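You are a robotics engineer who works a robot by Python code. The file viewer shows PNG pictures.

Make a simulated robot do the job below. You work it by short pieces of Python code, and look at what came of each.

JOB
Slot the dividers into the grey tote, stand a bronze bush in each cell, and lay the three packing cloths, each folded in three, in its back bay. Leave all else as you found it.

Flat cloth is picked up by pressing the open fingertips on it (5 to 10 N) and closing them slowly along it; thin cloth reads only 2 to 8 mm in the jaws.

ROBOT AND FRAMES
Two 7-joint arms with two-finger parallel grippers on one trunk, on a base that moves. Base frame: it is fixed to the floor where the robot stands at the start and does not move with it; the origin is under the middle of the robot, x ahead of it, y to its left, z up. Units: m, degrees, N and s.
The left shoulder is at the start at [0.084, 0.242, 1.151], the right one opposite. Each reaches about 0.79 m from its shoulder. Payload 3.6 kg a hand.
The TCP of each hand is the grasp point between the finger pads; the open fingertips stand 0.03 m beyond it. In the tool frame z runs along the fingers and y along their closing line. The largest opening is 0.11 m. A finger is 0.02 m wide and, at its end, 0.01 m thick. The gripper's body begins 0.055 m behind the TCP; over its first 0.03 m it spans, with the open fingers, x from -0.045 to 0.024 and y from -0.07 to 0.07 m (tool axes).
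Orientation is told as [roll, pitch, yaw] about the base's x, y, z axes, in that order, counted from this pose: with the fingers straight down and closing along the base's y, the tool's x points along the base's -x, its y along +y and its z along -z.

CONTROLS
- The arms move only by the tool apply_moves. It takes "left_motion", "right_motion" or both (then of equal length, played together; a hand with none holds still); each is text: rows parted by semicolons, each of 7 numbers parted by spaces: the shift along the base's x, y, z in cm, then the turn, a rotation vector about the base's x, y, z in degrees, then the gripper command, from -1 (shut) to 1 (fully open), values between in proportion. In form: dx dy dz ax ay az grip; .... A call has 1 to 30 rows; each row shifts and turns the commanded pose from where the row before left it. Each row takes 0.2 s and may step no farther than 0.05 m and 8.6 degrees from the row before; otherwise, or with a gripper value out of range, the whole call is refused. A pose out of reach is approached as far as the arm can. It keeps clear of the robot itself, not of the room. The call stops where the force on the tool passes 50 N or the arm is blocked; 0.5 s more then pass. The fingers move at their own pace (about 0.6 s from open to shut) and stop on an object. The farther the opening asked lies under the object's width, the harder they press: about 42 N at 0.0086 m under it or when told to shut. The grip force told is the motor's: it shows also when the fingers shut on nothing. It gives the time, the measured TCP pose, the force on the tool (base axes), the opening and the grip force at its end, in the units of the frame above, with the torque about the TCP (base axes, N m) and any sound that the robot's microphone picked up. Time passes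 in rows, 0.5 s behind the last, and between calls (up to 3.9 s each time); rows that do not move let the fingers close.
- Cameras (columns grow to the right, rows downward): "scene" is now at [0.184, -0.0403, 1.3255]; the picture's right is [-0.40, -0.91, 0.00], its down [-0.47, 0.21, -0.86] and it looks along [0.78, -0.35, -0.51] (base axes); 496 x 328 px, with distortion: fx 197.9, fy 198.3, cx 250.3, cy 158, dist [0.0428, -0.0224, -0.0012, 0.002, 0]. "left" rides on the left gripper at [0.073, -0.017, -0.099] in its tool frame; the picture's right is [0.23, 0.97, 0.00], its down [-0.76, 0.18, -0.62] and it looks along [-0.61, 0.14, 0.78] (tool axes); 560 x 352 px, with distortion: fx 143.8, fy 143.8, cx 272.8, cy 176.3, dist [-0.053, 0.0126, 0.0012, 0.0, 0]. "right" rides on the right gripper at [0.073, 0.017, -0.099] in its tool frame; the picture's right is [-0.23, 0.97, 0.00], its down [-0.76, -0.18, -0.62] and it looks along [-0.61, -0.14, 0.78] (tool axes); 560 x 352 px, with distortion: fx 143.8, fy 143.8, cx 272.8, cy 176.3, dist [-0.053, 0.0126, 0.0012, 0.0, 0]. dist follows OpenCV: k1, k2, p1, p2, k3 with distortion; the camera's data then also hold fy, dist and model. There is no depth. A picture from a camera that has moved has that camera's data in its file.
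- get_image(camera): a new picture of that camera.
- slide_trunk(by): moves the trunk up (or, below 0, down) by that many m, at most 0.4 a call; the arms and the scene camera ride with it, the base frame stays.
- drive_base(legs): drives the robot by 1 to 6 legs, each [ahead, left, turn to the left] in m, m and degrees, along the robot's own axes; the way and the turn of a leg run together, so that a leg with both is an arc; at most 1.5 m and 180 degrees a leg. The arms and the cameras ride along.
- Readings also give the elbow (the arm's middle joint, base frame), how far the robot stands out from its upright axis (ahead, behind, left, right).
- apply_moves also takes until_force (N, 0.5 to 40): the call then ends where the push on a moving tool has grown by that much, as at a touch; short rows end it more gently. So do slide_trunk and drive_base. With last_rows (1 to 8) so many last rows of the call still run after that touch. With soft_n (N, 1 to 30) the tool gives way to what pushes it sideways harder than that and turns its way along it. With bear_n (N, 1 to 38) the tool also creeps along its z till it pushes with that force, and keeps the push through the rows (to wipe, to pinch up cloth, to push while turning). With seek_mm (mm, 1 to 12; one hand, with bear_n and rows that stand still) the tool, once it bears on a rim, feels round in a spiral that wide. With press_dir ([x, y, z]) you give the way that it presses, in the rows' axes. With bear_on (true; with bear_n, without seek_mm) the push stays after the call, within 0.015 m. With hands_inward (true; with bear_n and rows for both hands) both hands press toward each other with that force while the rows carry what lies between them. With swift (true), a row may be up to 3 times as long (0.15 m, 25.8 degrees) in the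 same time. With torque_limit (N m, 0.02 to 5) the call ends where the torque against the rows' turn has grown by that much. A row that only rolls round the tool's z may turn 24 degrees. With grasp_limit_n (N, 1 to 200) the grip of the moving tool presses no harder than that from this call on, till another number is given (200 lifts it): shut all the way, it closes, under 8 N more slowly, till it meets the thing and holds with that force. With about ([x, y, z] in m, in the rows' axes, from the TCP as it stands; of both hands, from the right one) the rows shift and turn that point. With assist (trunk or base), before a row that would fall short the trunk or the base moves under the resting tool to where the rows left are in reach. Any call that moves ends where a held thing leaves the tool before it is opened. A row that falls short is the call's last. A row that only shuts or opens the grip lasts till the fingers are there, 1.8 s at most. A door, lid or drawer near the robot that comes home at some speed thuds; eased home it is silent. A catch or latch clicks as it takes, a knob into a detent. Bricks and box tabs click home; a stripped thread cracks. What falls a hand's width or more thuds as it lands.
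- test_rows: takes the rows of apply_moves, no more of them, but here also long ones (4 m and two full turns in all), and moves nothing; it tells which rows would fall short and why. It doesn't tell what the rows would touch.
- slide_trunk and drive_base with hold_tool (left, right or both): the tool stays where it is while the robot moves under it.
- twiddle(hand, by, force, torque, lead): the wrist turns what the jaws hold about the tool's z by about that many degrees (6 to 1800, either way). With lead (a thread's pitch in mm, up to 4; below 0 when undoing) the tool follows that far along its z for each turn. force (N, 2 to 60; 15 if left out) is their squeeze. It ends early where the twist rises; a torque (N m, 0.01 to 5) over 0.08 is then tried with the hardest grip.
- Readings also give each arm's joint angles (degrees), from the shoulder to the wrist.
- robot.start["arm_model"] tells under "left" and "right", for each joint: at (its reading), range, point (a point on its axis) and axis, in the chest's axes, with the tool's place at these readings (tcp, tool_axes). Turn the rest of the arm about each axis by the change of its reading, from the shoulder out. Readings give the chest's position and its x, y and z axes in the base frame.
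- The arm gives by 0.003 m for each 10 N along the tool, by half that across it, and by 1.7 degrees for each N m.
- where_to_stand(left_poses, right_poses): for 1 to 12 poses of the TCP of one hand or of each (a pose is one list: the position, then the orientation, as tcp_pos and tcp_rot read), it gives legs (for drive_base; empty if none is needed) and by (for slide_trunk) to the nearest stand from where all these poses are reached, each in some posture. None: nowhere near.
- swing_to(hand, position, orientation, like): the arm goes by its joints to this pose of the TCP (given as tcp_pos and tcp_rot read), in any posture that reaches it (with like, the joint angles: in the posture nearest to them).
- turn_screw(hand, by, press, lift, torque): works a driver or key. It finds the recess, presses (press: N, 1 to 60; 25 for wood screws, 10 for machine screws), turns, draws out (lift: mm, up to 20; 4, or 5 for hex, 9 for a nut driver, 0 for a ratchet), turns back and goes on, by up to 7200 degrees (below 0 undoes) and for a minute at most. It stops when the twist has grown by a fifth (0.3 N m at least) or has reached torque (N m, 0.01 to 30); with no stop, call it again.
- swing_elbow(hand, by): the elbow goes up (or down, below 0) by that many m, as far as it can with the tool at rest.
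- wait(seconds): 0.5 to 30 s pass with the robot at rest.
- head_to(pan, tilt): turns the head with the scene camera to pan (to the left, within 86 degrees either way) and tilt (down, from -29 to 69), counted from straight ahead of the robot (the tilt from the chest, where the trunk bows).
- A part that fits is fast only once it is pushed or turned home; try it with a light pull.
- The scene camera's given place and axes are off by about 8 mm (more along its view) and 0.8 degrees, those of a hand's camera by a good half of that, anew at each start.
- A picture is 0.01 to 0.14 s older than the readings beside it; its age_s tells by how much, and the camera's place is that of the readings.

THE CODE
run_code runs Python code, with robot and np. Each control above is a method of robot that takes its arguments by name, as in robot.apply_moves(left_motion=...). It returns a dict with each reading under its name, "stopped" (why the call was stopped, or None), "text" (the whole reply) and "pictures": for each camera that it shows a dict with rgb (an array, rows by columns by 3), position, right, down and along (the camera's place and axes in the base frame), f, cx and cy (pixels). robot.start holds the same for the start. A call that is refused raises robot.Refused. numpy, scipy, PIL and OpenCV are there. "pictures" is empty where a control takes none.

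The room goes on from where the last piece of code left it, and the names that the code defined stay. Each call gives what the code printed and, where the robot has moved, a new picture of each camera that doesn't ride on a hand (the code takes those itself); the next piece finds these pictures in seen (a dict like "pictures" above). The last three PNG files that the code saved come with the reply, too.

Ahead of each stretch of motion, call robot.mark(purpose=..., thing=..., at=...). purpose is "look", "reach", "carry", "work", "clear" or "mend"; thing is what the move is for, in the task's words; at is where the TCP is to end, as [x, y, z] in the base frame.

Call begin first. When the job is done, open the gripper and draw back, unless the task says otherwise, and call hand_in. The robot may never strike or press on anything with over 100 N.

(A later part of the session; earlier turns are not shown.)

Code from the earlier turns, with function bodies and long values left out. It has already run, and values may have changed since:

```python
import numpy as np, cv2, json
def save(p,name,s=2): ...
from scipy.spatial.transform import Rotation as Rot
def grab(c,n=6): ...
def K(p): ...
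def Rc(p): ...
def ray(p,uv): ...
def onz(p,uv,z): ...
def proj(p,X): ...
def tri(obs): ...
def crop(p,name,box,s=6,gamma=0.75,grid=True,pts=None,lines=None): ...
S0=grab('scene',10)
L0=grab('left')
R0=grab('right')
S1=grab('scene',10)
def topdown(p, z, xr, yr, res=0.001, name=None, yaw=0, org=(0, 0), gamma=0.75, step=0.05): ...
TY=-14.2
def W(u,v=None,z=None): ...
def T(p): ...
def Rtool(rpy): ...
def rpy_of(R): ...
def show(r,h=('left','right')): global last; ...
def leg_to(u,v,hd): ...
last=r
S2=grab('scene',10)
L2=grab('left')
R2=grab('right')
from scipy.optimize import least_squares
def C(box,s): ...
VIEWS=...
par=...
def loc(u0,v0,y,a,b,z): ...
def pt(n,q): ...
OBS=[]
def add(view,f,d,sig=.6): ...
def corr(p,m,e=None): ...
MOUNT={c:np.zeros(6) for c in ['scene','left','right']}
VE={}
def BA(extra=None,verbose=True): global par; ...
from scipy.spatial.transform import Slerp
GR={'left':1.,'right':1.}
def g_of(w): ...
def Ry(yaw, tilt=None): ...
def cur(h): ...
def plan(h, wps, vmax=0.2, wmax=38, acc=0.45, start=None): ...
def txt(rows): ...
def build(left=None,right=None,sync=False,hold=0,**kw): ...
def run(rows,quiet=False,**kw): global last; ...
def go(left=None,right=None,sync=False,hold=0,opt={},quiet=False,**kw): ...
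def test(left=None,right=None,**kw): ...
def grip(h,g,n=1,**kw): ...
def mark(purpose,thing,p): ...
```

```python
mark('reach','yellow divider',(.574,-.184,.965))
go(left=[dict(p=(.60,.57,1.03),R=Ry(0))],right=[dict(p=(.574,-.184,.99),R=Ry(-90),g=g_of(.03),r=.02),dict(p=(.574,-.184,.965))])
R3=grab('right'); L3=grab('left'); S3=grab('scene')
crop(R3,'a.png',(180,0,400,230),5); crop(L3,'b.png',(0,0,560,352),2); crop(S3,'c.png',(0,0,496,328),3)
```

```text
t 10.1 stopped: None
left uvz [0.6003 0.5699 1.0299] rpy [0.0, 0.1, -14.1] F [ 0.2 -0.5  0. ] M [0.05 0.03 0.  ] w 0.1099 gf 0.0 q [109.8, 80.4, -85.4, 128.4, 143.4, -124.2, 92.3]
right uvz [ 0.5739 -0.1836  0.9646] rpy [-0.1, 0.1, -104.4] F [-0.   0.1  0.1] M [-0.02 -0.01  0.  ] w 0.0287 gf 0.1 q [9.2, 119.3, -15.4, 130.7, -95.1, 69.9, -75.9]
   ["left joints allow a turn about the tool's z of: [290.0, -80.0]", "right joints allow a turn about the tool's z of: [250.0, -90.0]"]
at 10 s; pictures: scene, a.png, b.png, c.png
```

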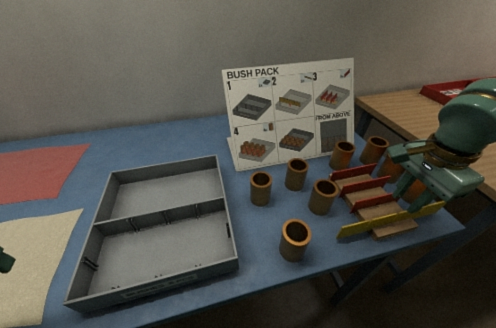

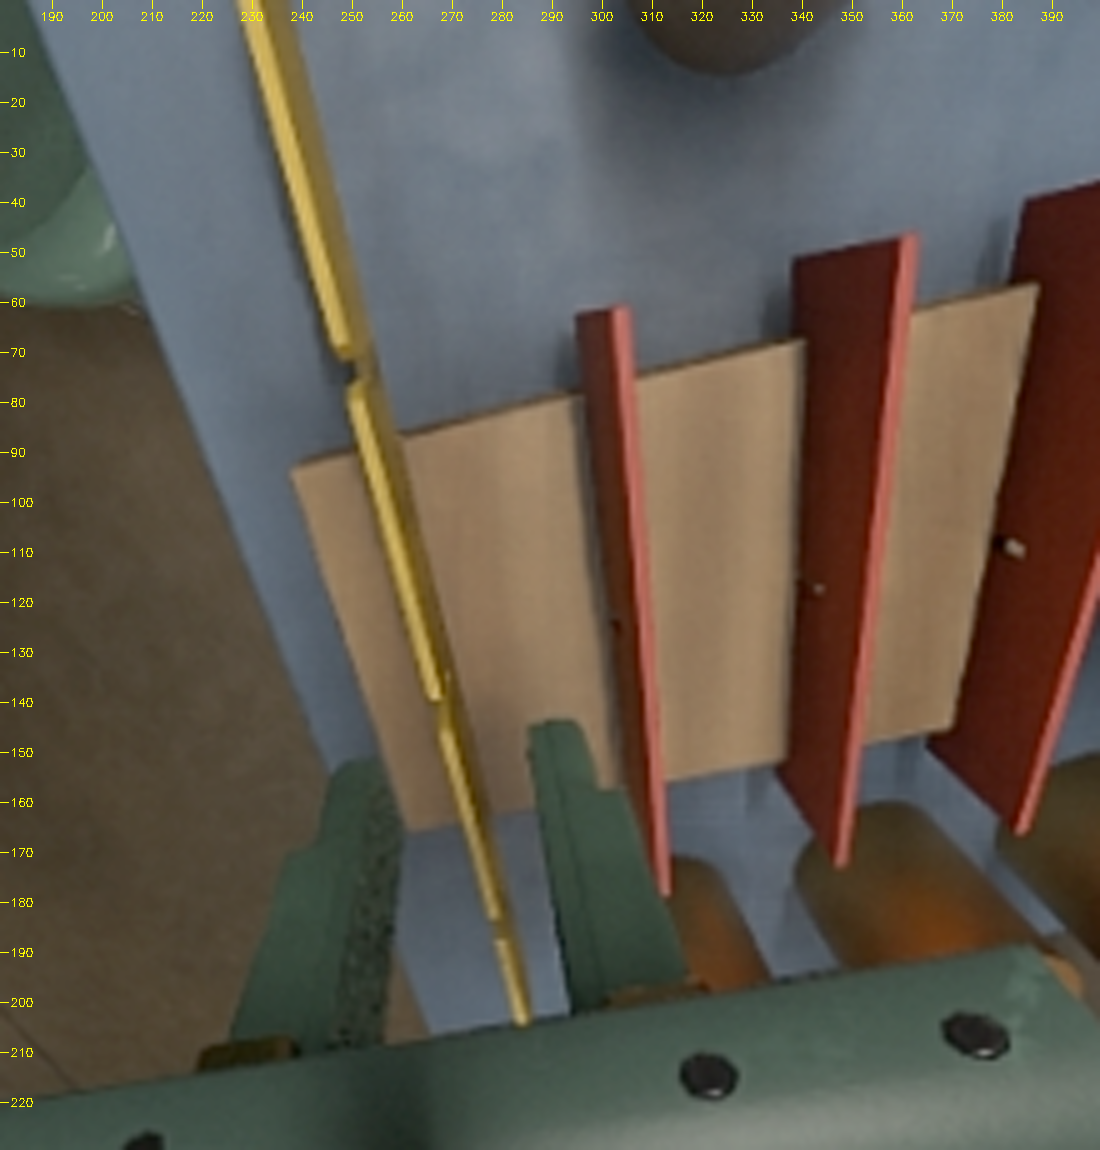

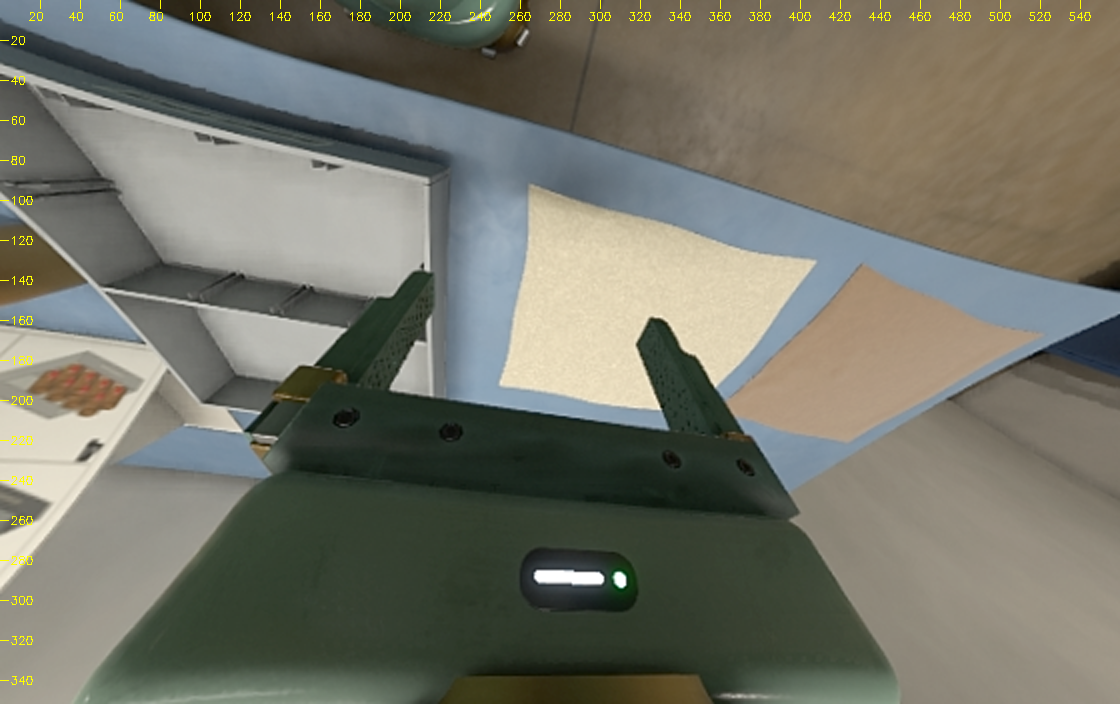

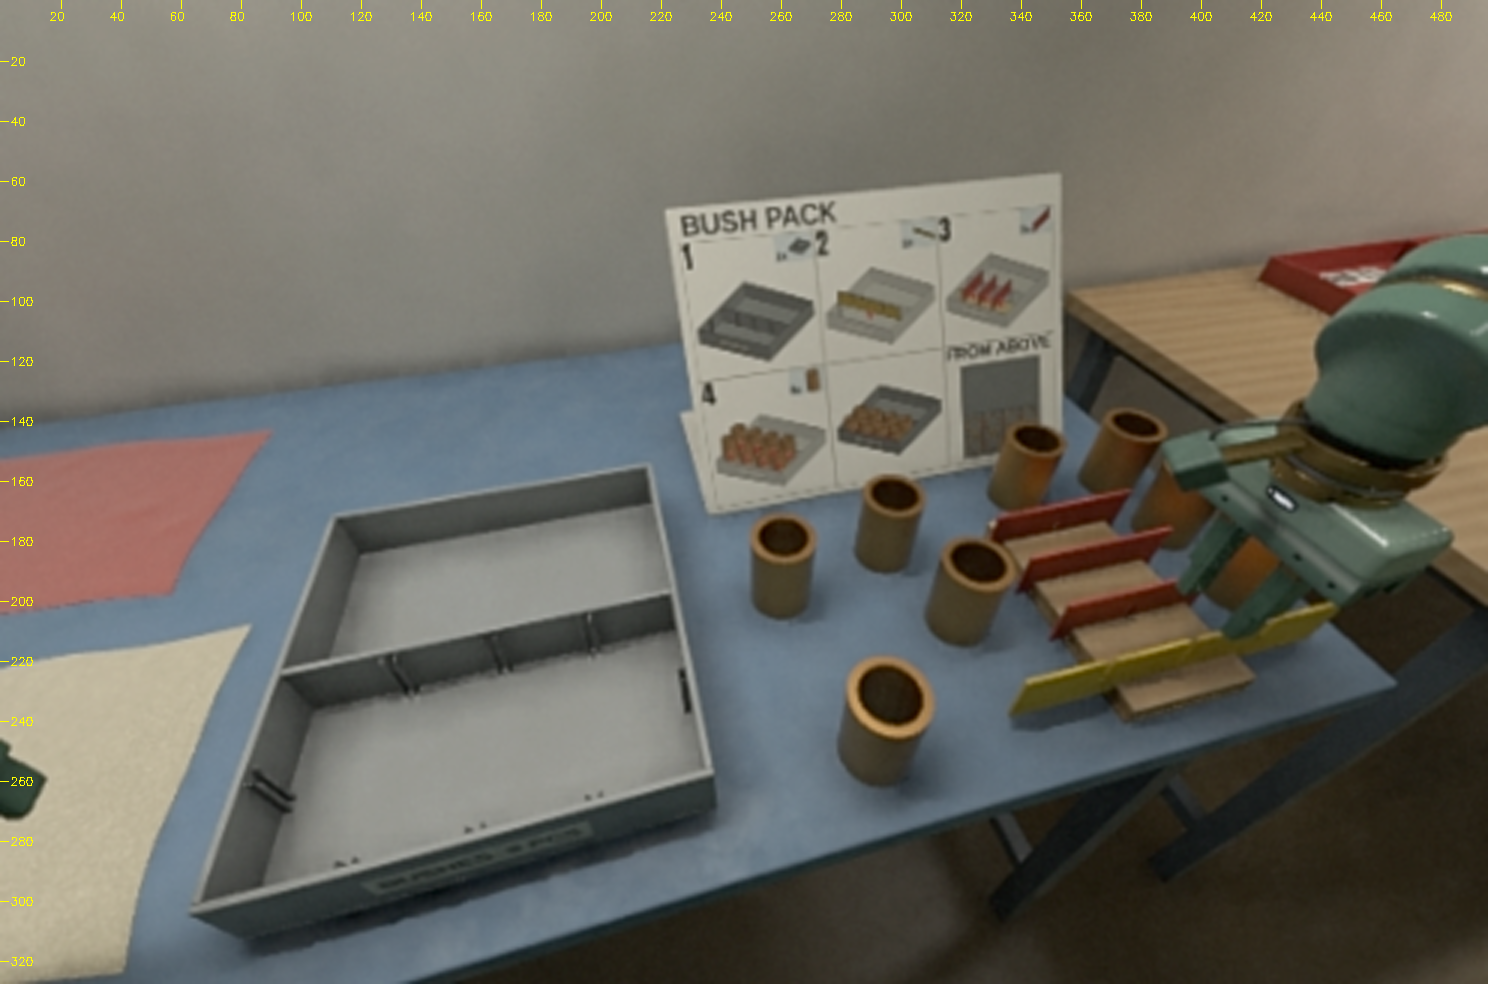

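```python
VIEWS['R3']=(R3,'right')
add('R3',C((180,0),5),dict(yt1=(351,372),yt2=(439,714),yt3=(498,929),r1tL=(621,305),r1tR=(665,895),r2tL=(910,233),r2tR=(841,866),r3tR=(1021,833)),.7)
BA()
def toolpts(h,X,rd=None):
    rd=rd or last
    return np.array(rd[h+'_tcp_pos'])+np.array(X)@Rtool(rd[h+'_tcp_rot']).T
cam=corr(R3,MOUNT['right']); w=.0287/2
F=[(x,y,.03) for x in(.01,-.01) for y in (w,-w,w+.01,-w-.01)]
crop(R3,'a.png',(225,120,325,210),10,pts=proj(cam,toolpts('right',F)))
print(T(onz(cam,[C((180,0),5)(*x) for x in [(351,372),(439,714),(498,929)]],par['dtop'])))
```

```text
{'zt': 0.8474, 'tu': 0.6441, 'tv': 0.3334, 'ty': -0.3565, 'hw': 0.1425, 'hd': 0.0711, 'bd': 0.1578, 'wt': 0.0048, 'ztop': 0.9019, 'zfl': 0.851, 'pitch': 0.071, 'yu': 0.5706, 'yv': -0.1826, 'yy': -0.4253, 'yl': 0.1399, 'dtop': 0.9054, 'dbot': 0.8571, 'rl': 0.0696, 'bz': 0.9273, 'tcu': 0.5193, 'tcv': -0.3635, 'r1u': 0.6204, 'r1v': -0.1825, 'r1y': -0.4738, 'r2u': 0.6697, 'r2v': -0.1829, 'r2y': -0.3057, 'r3u': 0.7196, 'r3v': -0.1825, 'r3y': -0.5082, 'b1u': 0.5757, 'b1v': 0.0631, 'b2u': 0.7276, 'b2v': 0.0904, 'b3u': 0.7514, 'b3v': -0.0223, 'b4u': 0.6621, 'b4v': -0.0525, 'b5u': 0.7889, 'b5v': -0.192, 'b6u': 0.7841, 'b6v': -0.2994, 'b7u': 0.7077, 'b7v': -0.3044, 'b8u': 0.6284, 'b8v': -0.3115}
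{'scene': array([-4.1099,  7.3293, -0.3759, -0.0994,  0.1588, -0.0945]), 'left': array([ 0.4733, -2.7142, -3.6327,  0.363 ,  0.2681, -0.3887]), 'right': array([ 0.8292,  0.9164, -0.499 ,  0.4253, -0.1045,  0.05  ])}
S0 [-0.14  0.07 -0.01 -0.01  0.   -0.02] [('r1tL', [-0.2, 1.2])]
S1 [-0.  0.  0. -0.  0. -0.] []
S2 [ 0.07  0.13 -0.09  0.    0.    0.02] []
L0 [-0.58 -0.26  0.97 -0.15  0.09  0.07] []
L2 [-1.15  0.34 -0.55  0.11  0.09  0.24] [('TifML', [-0.5, 1.1])]
R0 [ 1.03 -0.28  0.32  0.11  0.1   0.01] [('TogFR', [-1.1, 0.1])]
R2 [-0.47 -0.7  -0.72  0.04  0.13  0.03] []
R3 [ 1.56  0.1   0.82  0.04  0.09 -0.11] []
[[ 0.5697 -0.1121  0.9054]
 [ 0.5683 -0.1823  0.9054]
 [ 0.568  -0.2537  0.9054]]
at 10 s; pictures: a.png
```

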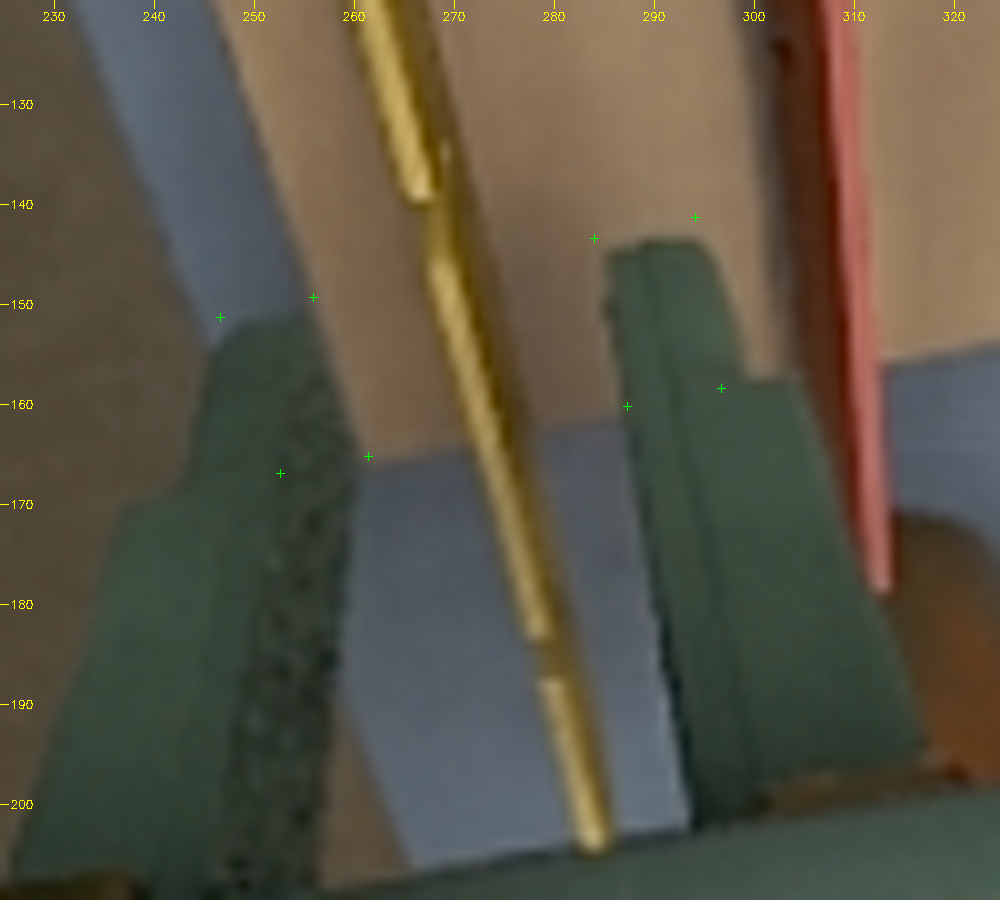

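```python
mark('reach','yellow divider',(.5688,-.1825,.911))
go(right=[dict(p=(.5688,-.1825,.945),R=Ry(-90.5),r=.01),dict(p=(.5688,-.1825,.911),g=g_of(.02))],vmax=.12)
grip('right',-1)
R4=grab('right'); rd4=last
crop(R4,'a.png',(180,0,400,230),5)
```

```text
t 11.3 stopped: None
right uvz [ 0.5686 -0.1828  0.9112] rpy [0.0, 0.1, -104.4] F [-0.   0.2  0. ] M [-0.03 -0.02  0.01] w 0.0205 gf 0.1 q [0.3, 114.2, -15.3, 131.0, -104.7, 64.6, -68.2]
   ["right joints allow a turn about the tool's z of: [250.0, -100.0]"]
t 11.9 stopped: None
right uvz [ 0.5687 -0.1826  0.9117] rpy [0.0, 0.1, -104.4] F [0.1 0.  0.9] M [-0.   -0.03  0.  ] w 0.002 gf 41.6 q [0.4, 114.3, -15.3, 131.1, -104.7, 64.7, -68.1]
   ["right joints allow a turn about the tool's z of: [250.0, -100.0]"]
at 12 s; pictures: scene, a.png
```

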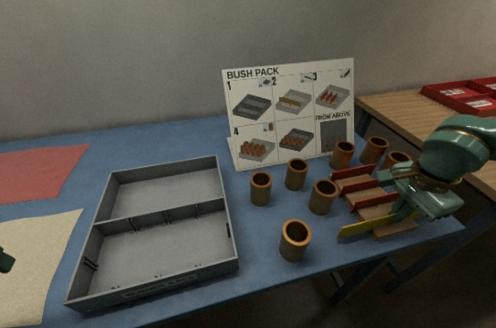

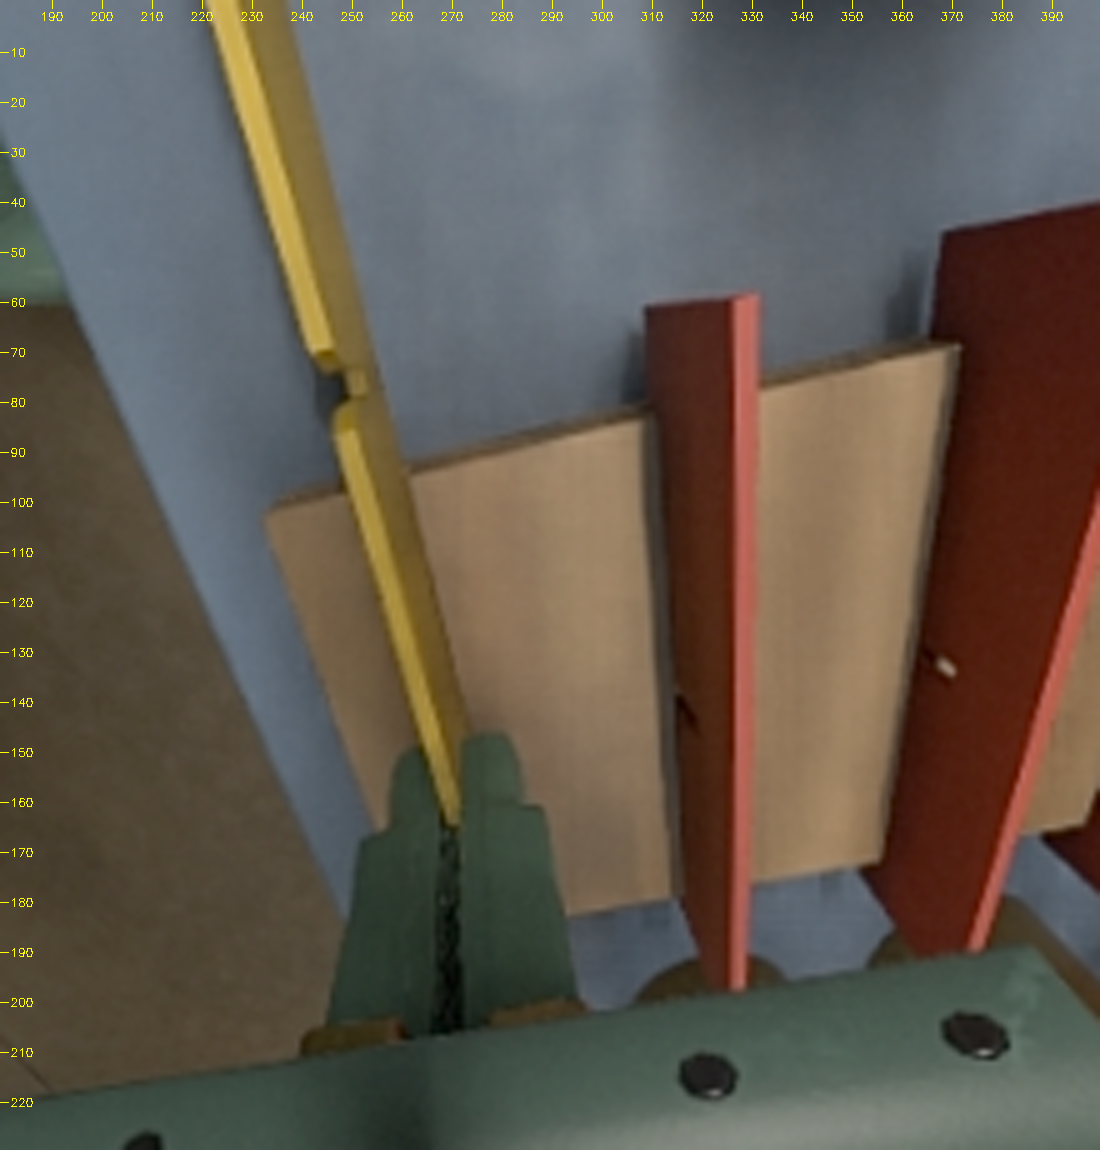

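```python
mark('carry','yellow divider',(.644,.3334,.905))
wp=[dict(p=(.5688,-.1826,1.012),r=.04,v=.12),dict(p=(.635,.23,1.012),r=.05),dict(p=(.644,.3334,.995),r=.015,R=Ry(-90.3)),dict(p=(.644,.3334,.968),v=.08)]
test(right=wp)
go(right=wp)
R5=grab('right'); rd5=last; L5=grab('left'); S5=grab('scene')
crop(R5,'a.png',(130,0,420,230),5); crop(L5,'b.png',(0,20,260,200),5); crop(S5,'c.png',(40,100,280,328),5)
```

```text
rows {'right': 20}
every row is in reach
t 18.5 stopped: None
right uvz [0.6444 0.3338 0.9675] rpy [0.1, -0.4, -104.5] F [ 0.1  0.1 -0.3] M [-0.02  0.    0.02] w 0.002 gf 41.9 q [98.9, -7.2, -87.2, 84.1, -129.4, 114.1, -35.9]
   ["right joints allow a turn about the tool's z of: [220.0, -140.0]"]
at 18 s; pictures: scene, a.png, b.png, c.png
```

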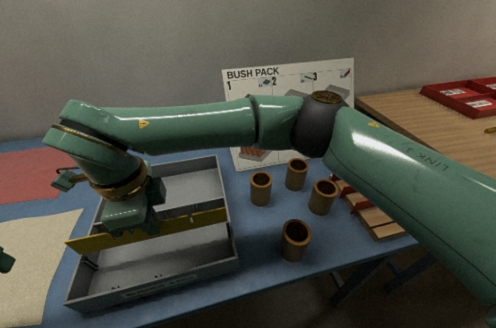

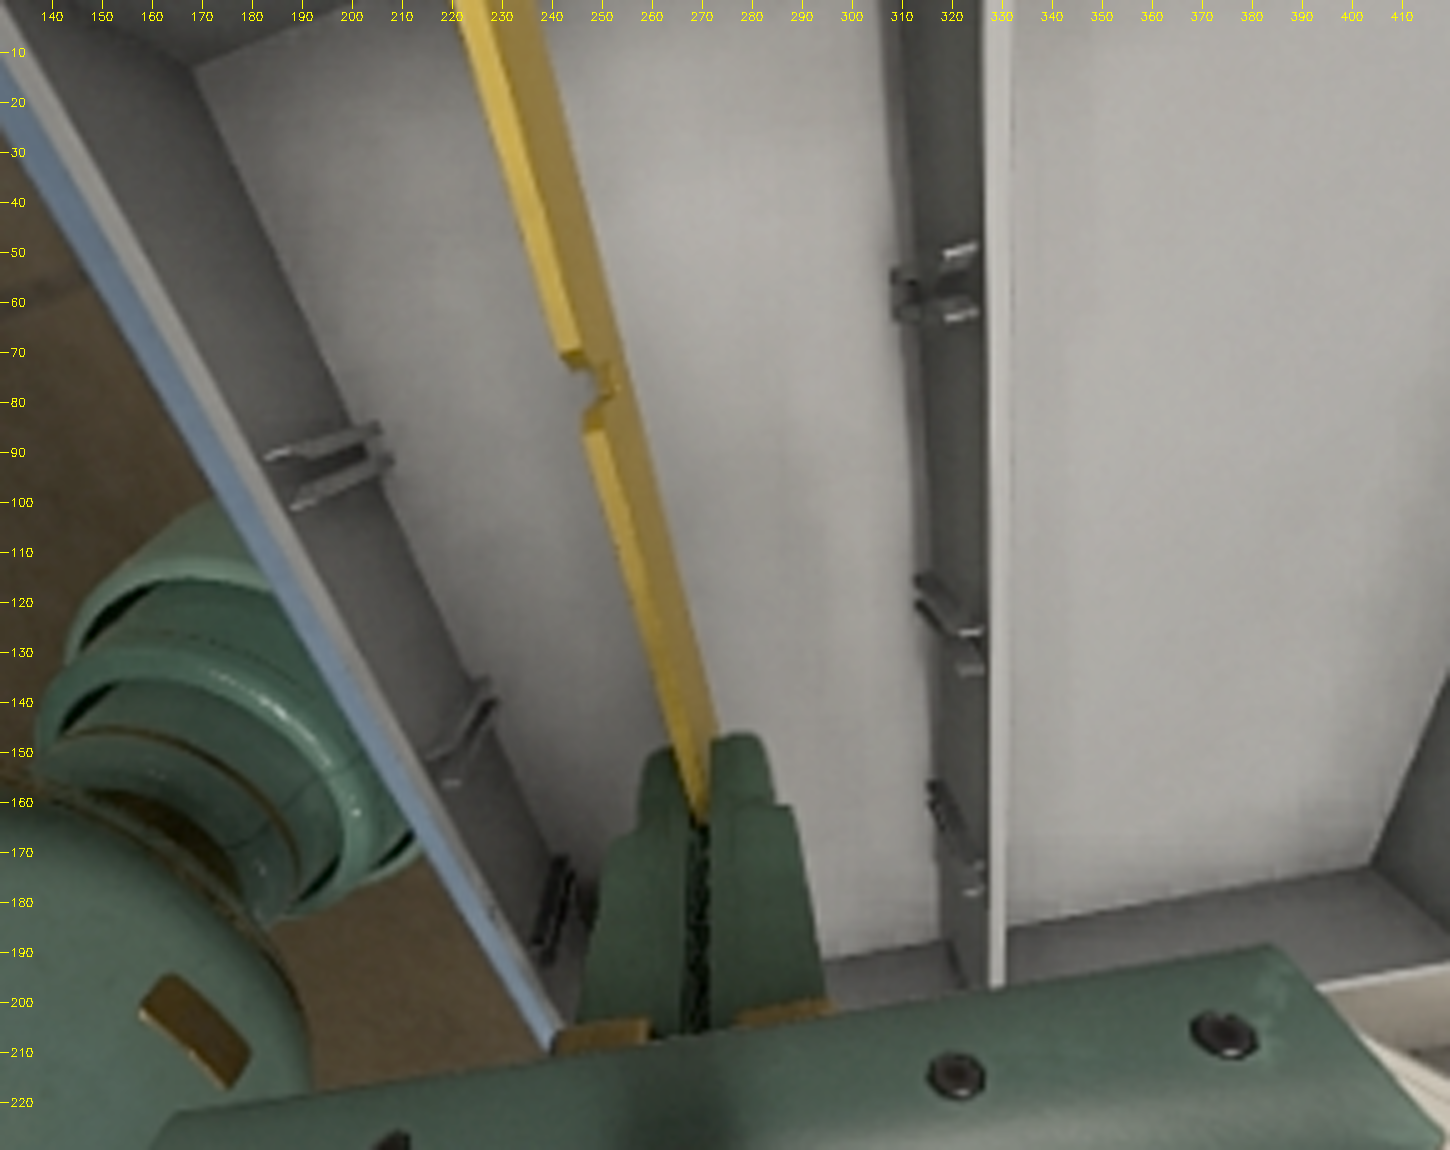

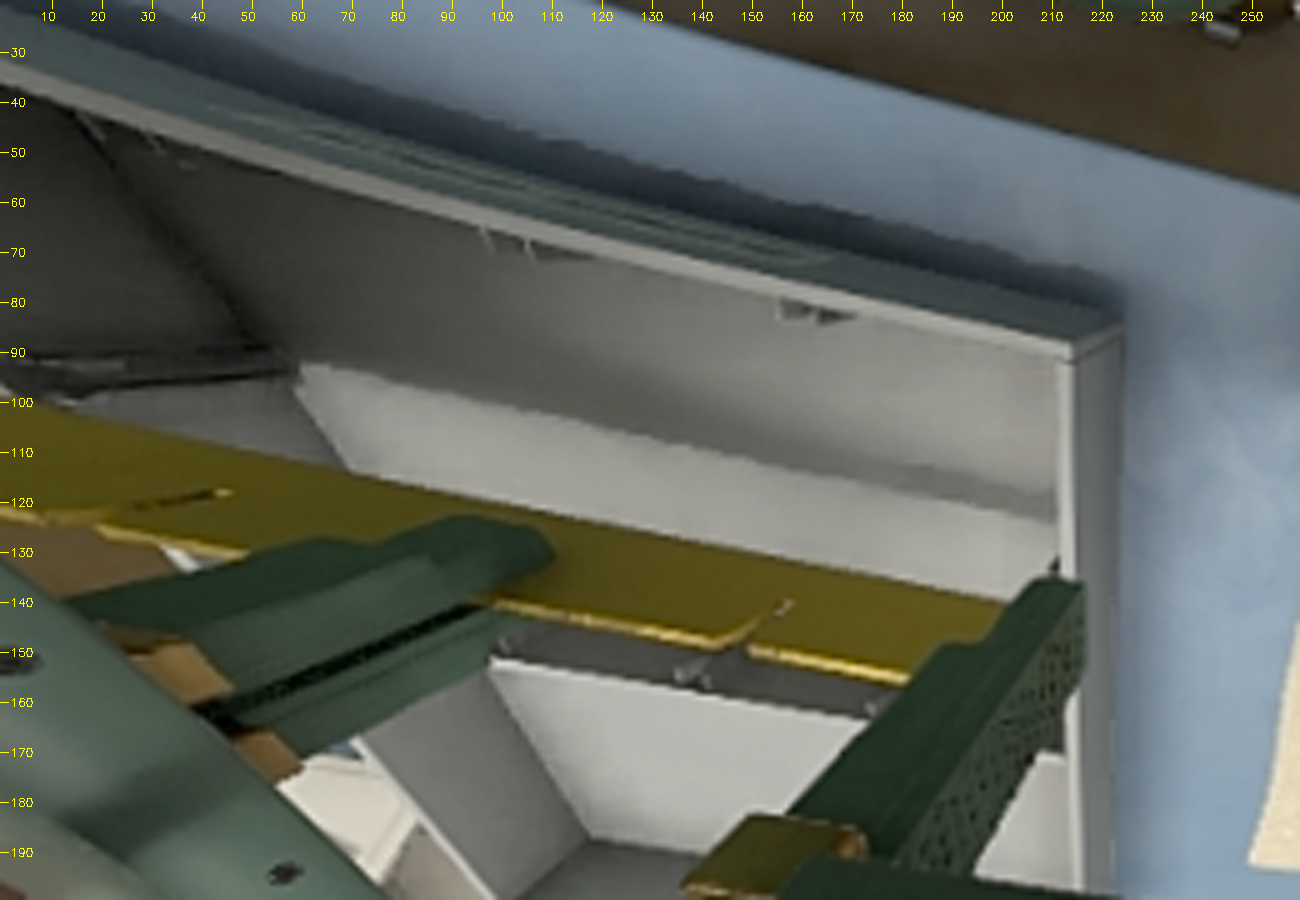

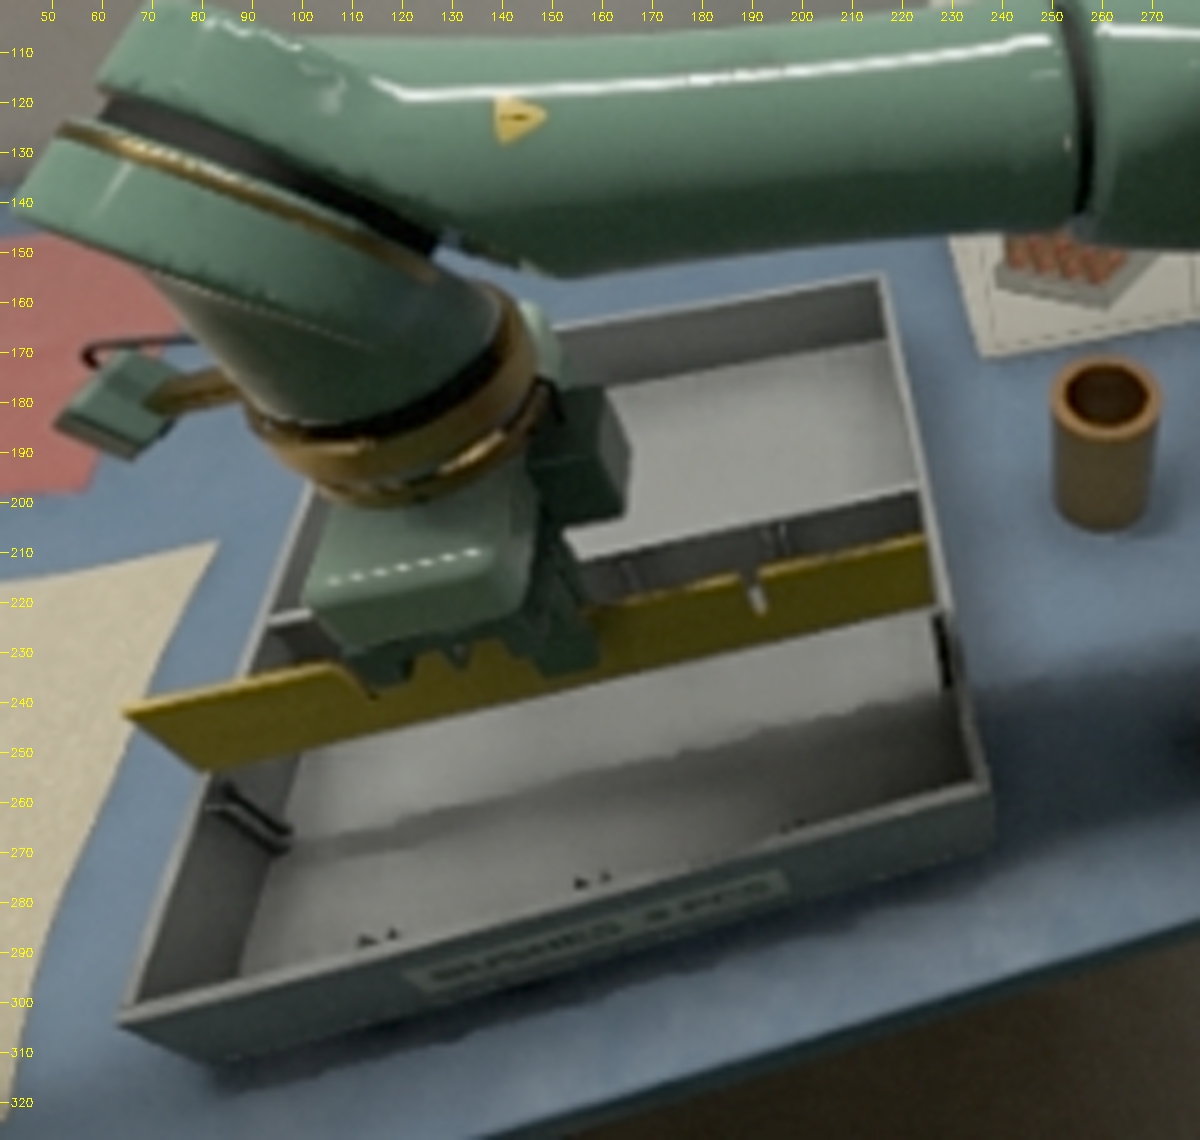

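```python
cam=corr(R5,MOUNT['right']); f=C((130,0),5)
top=dict(M1=(960,283),M2=(970,650),M3=(975,880),F1=(290,480),F2=(444,770))
bot=dict(M1=(900,295),M2=(922,594),M3=(932,795),F1=(380,445),F2=(488,694),FL=(195,68),BR=(1370,863))
for k,v in top.items(): print('top',k,T(onz(cam,f(*v),.898))[0])
for k,v in bot.items(): print('bot',k,T(onz(cam,f(*v),.851))[0])
print('mid wall',T(onz(cam,[f(983,10),f(1012,10),f(986,500),f(1007,500),f(990,980),f(1005,980)],.902)))
ztop=last['right_tcp_pos'][2]-(.9117-.9054)
print('yellow',T(onz(cam,[f(570,349),f(592,430),f(470,5),f(700,815)],ztop)))
def seg(a,b,n=20): return np.linspace(a,b,n)
def tote_lines(q):
    L=[]
    for a,b in [('TitFL','TitFR'),('TitML','TitMR'),('TitNL','TitNR'),('TitBL','TitBR'),('TitFL','TitBL'),('TitFR','TitBR'),('TotFL','TotFR'),('TotFL','TotBL'),('TotFR','TotBR'),('TotBL','TotBR'),('TifFL','TifFR'),('TifML','TifMR'),('TifFL','TifML'),('TifFR','TifMR')]:
        L.append(seg(pt(a,q),pt(b,q)))
    return L
crop(R5,'a.png',(130,0,420,230),5,lines=[proj(cam,W(l)) for l in tote_lines(par)])
cs=corr(S5,MOUNT['scene'],VE['S2']); f2=C((40,100),5)
print('scene yellow',T(onz(cs,[f2(123,713),f2(926,537)],ztop)),T(onz(cs,[f2(198,771),f2(936,603)],ztop-.048)))
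```

```text
top M1 [0.7079 0.403  0.898 ]
top M2 [0.7079 0.331  0.898 ]
top M3 [0.7083 0.2572 0.898 ]
top F1 [0.569  0.4028 0.898 ]
top F2 [0.569  0.3298 0.898 ]
bot M1 [0.7065 0.4022 0.851 ]
bot M2 [0.707  0.3299 0.851 ]
bot M3 [0.7063 0.2583 0.851 ]
bot F1 [0.5709 0.4025 0.851 ]
bot F2 [0.5696 0.3301 0.851 ]
bot FL [0.5681 0.474  0.851 ]
bot BR [0.8758 0.1873 0.851 ]
mid wall [[0.7113 0.4359 0.902 ]
 [0.7157 0.4349 0.902 ]
 [0.7108 0.3652 0.902 ]
 [0.7152 0.3643 0.902 ]
 [0.7119 0.2152 0.902 ]
 [0.7169 0.214  0.902 ]]
yellow [[0.645  0.4092 0.9612]
 [0.6448 0.4005 0.9612]
 [0.6451 0.4378 0.9612]
 [0.6438 0.3403 0.9612]]
scene yellow [[0.6468 0.4729 0.9612]
 [0.6452 0.1929 0.9612]] [[0.6477 0.4745 0.9132]
 [0.6444 0.1929 0.9132]]
at 18 s; pictures: a.png
```

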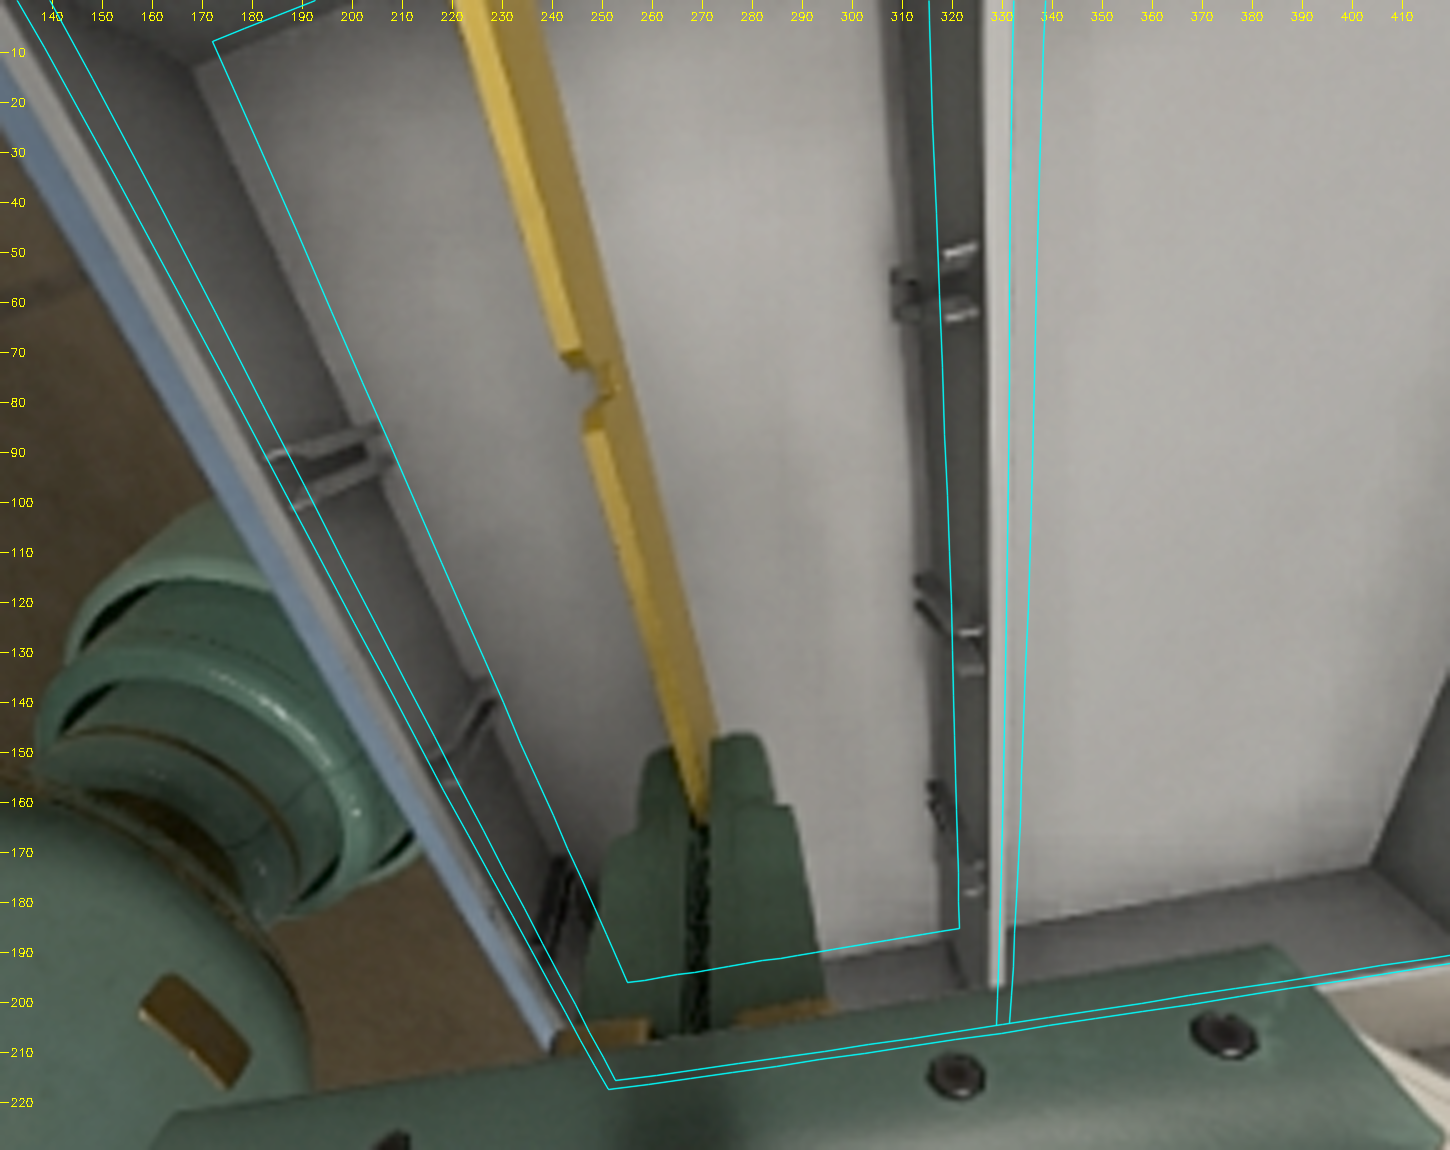

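```python
par.update(ro=.003,rb=.005,zr=.899,hu=.644,hv=.3338,hy=0,hz=.961,hry=0)
pt0=pt
def pt(n,q):
    if n[0]=='G':
        o=q['ro'] if n[1]=='t' else q['rb']
        a=(q['hd']-o)*(1 if n[2]=='M' else -1); b={'1':1,'2':0,'3':-1}[n[3]]*q['pitch']
        return loc(q['tu'],q['tv'],q['ty'],a,b,q['zr'] if n[1]=='t' else q['zfl'])
    if n[0]=='h':
        b={'L':q['yl'],'R':-q['yl'],'1':q['pitch'],'2':0,'3':-q['pitch'],'x':.0105}[n[2]]
        dz={'t':0,'b':q['dbot']-q['dtop'],'m':(q['dbot']-q['dtop'])/2}[n[1]]
        return loc(q['hu'],q['hv'],q['hy'],0,b,q['hz']+dz+b*np.radians(q['hry']))
    return pt0(n,q)
VIEWS.update(R5=(R5,'right'),L5=(L5,'left'),S5=(S5,'scene'))
add('R5',C((130,0),5),{**{'Gt'+k:v for k,v in top.items()},**{'Gb'+k:v for k,v in bot.items() if k[1] in '123'},'TifFL':(195,68),'TifBR':(1370,863),'ht1':(581,390),'hm1':(606,384),'htx':(700,820)},.6)
add('L2',C((240,0),5),dict(GtF3=(508,127),GtF2=(758,226),GtF1=(978,316),GbF3=(440,172),GbF2=(650,252),GtM3=(306,661),GtM2=(494,705),GtM1=(659,746),GbM3=(291,610),GbM2=(454,654),GbM1=(600,693)),.7)
add('L5',C((0,20),5),dict(TotFL=(1073,344),TogFL=(1123,322),TitMR=(492,659),TifBR=(590,838),GtF1=(797,311),GtF2=(509,243),GtM2=(692,679),ht1=(731,645),hm1=(785,606),hm3=(224,492),ht3=(70,520)),.8)
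add('S5',C((40,100),5),dict(htL=(123,713),htR=(926,537),hbL=(198,771),hbR=(936,603),ht3=(749,574),hm3=(759,610)))
for o in list(OBS):
    if o[0]=='S2' and o[1][0]=='T': OBS.append(('S5',)+o[1:])
def extra(q,m,e):
    return np.r_[(q['hu']-.6444-T(e['R5'][:3])[0]*1e-3)/.0005,(q['hz']-.9612-e['R5'][2]*1e-3)/.002,(q['hy']+.3)/.4,q['hry']/.4]
BA(extra)
print('delta u,v',par['tu']-par['hu'],par['tv']-par['hv'],'yaw',par['ty']-par['hy'],'bottom above rim',par['hz']-par['dtop']+par['dbot']-par['ztop'])
```

```text
{'zt': 0.8483, 'tu': 0.6413, 'tv': 0.3323, 'ty': -0.0728, 'hw': 0.1412, 'hd': 0.0706, 'bd': 0.1576, 'wt': 0.0048, 'ztop': 0.9028, 'zfl': 0.8527, 'pitch': 0.0711, 'yu': 0.5705, 'yv': -0.1826, 'yy': -0.2586, 'yl': 0.1402, 'dtop': 0.9051, 'dbot': 0.8567, 'rl': 0.0697, 'bz': 0.9272, 'tcu': 0.5192, 'tcv': -0.3627, 'r1u': 0.6203, 'r1v': -0.1824, 'r1y': -0.3593, 'r2u': 0.6697, 'r2v': -0.1827, 'r2y': -0.237, 'r3u': 0.7197, 'r3v': -0.1823, 'r3y': -0.3405, 'b1u': 0.5747, 'b1v': 0.0634, 'b2u': 0.7263, 'b2v': 0.0912, 'b3u': 0.7508, 'b3v': -0.0216, 'b4u': 0.6614, 'b4v': -0.052, 'b5u': 0.7891, 'b5v': -0.1917, 'b6u': 0.7847, 'b6v': -0.2992, 'b7u': 0.7081, 'b7v': -0.3043, 'b8u': 0.6287, 'b8v': -0.3113, 'ro': 0.0026, 'rb': 0.004, 'zr': 0.9002, 'hu': 0.6454, 'hv': 0.3333, 'hy': -0.562, 'hz': 0.9604, 'hry': -0.1063}
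{'scene': array([-4.4211,  9.4788, -0.4458, -0.229 ,  0.1566,  0.0598]), 'left': array([ 1.5805, -3.9422, -3.8338,  0.4096,  0.3465, -0.2429]), 'right': array([ 0.4573,  1.1024,  0.0546,  0.2153, -0.2707,  0.0363])}
S0 [-0.13  0.2   0.13 -0.03  0.03 -0.02] [('r1tL', [-0.2, 1.1])]
S1 [ 0. -0.  0. -0.  0. -0.] []
S2 [-0.01  0.13 -0.28  0.01 -0.01 -0.01] []
L0 [-0.24 -0.46  0.79 -0.2   0.1   0.05] []
L2 [-1.87  0.63 -0.34  0.08  0.08  0.01] [('TifML', [-0.6, 1.1])]
R0 [ 1.32 -0.38  0.75  0.13  0.15 -0.03] [('TogFR', [-1.1, 0.1])]
R2 [-0.82 -1.01  0.01  0.12  0.16 -0.05] []
R3 [ 1.34  0.23  1.16  0.05  0.07 -0.14] []
R5 [ 0.84 -0.5  -1.2  -0.13  0.29  0.09] [('ht1', [0.0, 1.2]), ('htx', [-0.6, -3.5])]
L5 [ 0.    0.46 -0.22  0.15  0.02  0.21] [('TitMR', [-45.6, -8.8]), ('TifBR', [1.1, 0.3]), ('GtF2', [1.2, 0.6])]
S5 [-0.02 -0.08  0.04  0.01 -0.01  0.01] []
delta u,v -0.004025225181034875 -0.0009484460054571264 yaw 0.48927061655453646 bottom above rim 0.00931394513185535
at 18 s; pictures: none, as the robot has not moved
```

```python
OBS[:]=[o for o in OBS if not((o[0]=='L5' and o[1]=='TitMR') or o[1]=='htx')]
BA(extra,False)
du,dv,dy=par['tu']-par['hu'],par['tv']-par['hv'],par['ty']-par['hy']; print(du,dv,dy,par['hz']-par['dtop']+par['dbot']-par['ztop'],par['hz']-par['dtop']+par['dbot']-par['zfl'])
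p,R=cur('right')
yt=np.array([p[0]+du-.0004,p[1]+dv-.0004]); print(yt)
go(right=[dict(p=(*yt,.963),R=Ry(-90.0),r=.002),dict(p=(*yt,.935))],vmax=.025,opt=dict(until_force=5))
R6=grab('right'); L6=grab('left')
crop(R6,'a.png',(130,0,420,230),4); crop(L6,'b.png',(0,20,260,200),5)
```

```text
-0.004496972503117647 -0.0011915153187975758 0.2790558955023243 0.007864834769715556 0.05818006021073163
[0.6395 0.3322]
t 20.7 stopped: None
right uvz [0.6393 0.3321 0.9353] rpy [0.2, 0.2, -104.5] F [-0.   0.2 -0.1] M [-0.01 -0.02  0.02] w 0.002 gf 41.8 q [93.9, -6.4, -88.2, 85.8, -133.2, 112.0, -34.1]
   ["right joints allow a turn about the tool's z of: [220.0, -140.0]"]
at 21 s; pictures: scene, a.png, b.png
```

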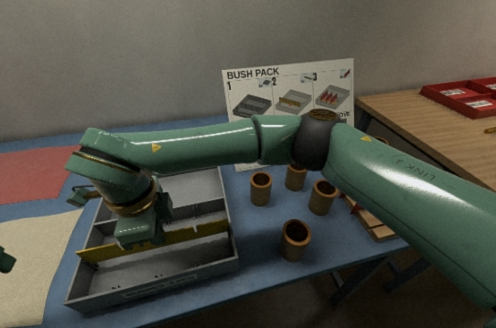

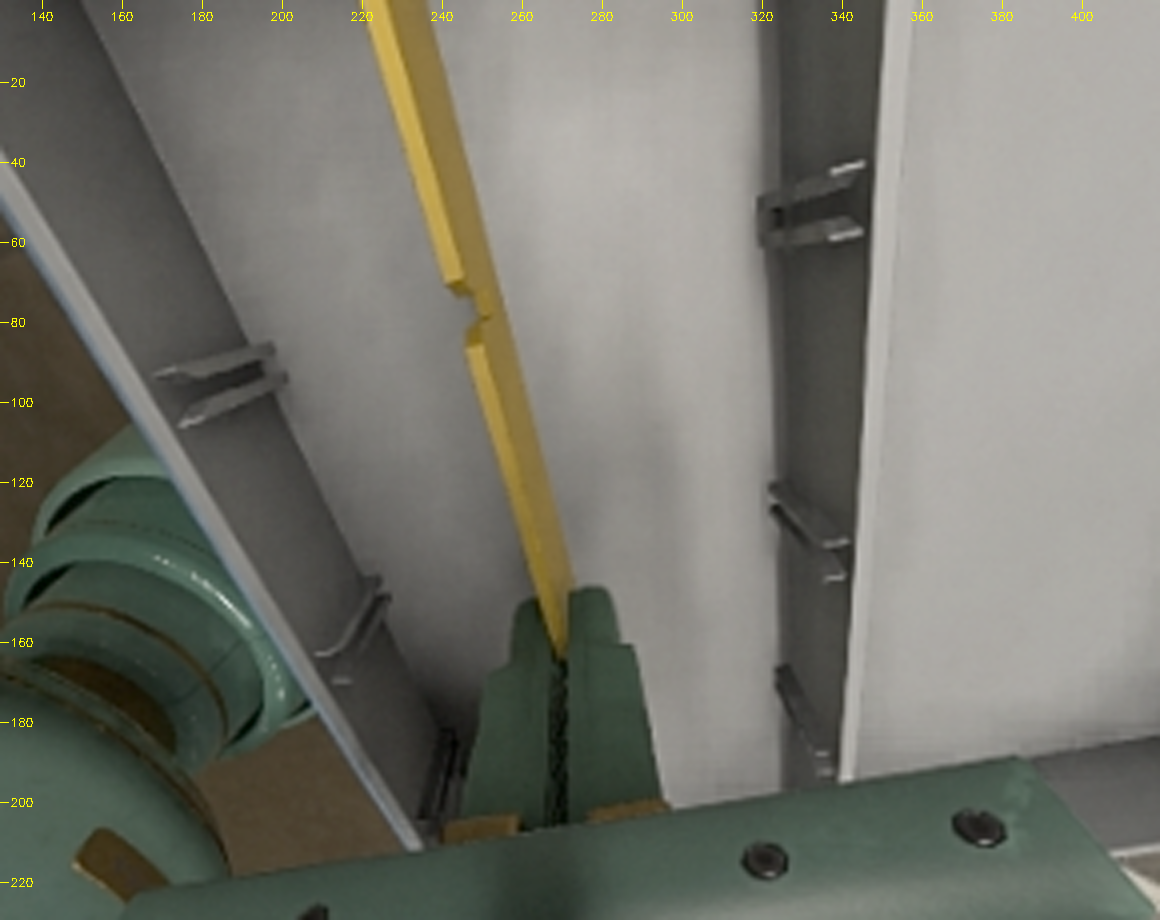

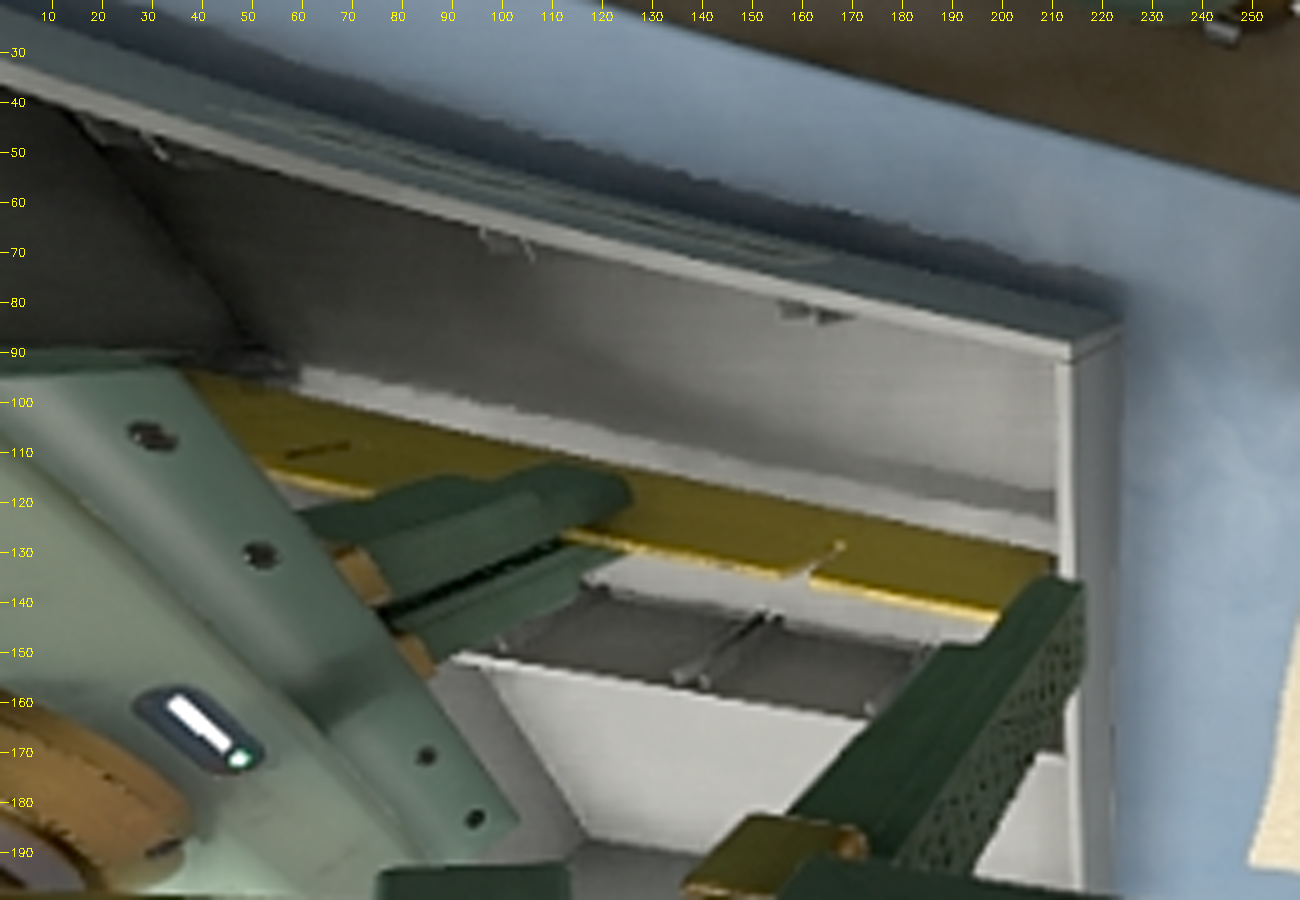

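```python
mark('carry','yellow divider',(*yt,.908))
go(right=[dict(p=(*yt,.901))],vmax=.025,opt=dict(until_force=8))
R7=grab('right'); S7=grab('scene')
crop(R7,'a.png',(130,0,420,230),4); crop(S7,'b.png',(40,130,280,328),5)
```

```text
t 22.8 stopped: stopped in row 8 (right hand): the force on the tool changed by as much as was asked; the commanded pose now lies on the row's line, as far along as the tool got
right uvz [0.6389 0.332  0.9103] rpy [0.2, -0.2, -104.3] F [0.3 1.  1. ] M [-0.08 -0.03  0.04] w 0.002 gf 42.1 q [91.6, -6.7, -90.3, 84.9, -134.2, 109.6, -33.4]
   ["right joints allow a turn about the tool's z of: [220.0, -150.0]", "stopped in row 8 (right hand): the force on the tool changed by as much as was asked; the commanded pose now lies on the row's line, as far along as the tool got"]
at 23 s; pictures: scene, a.png, b.png
```

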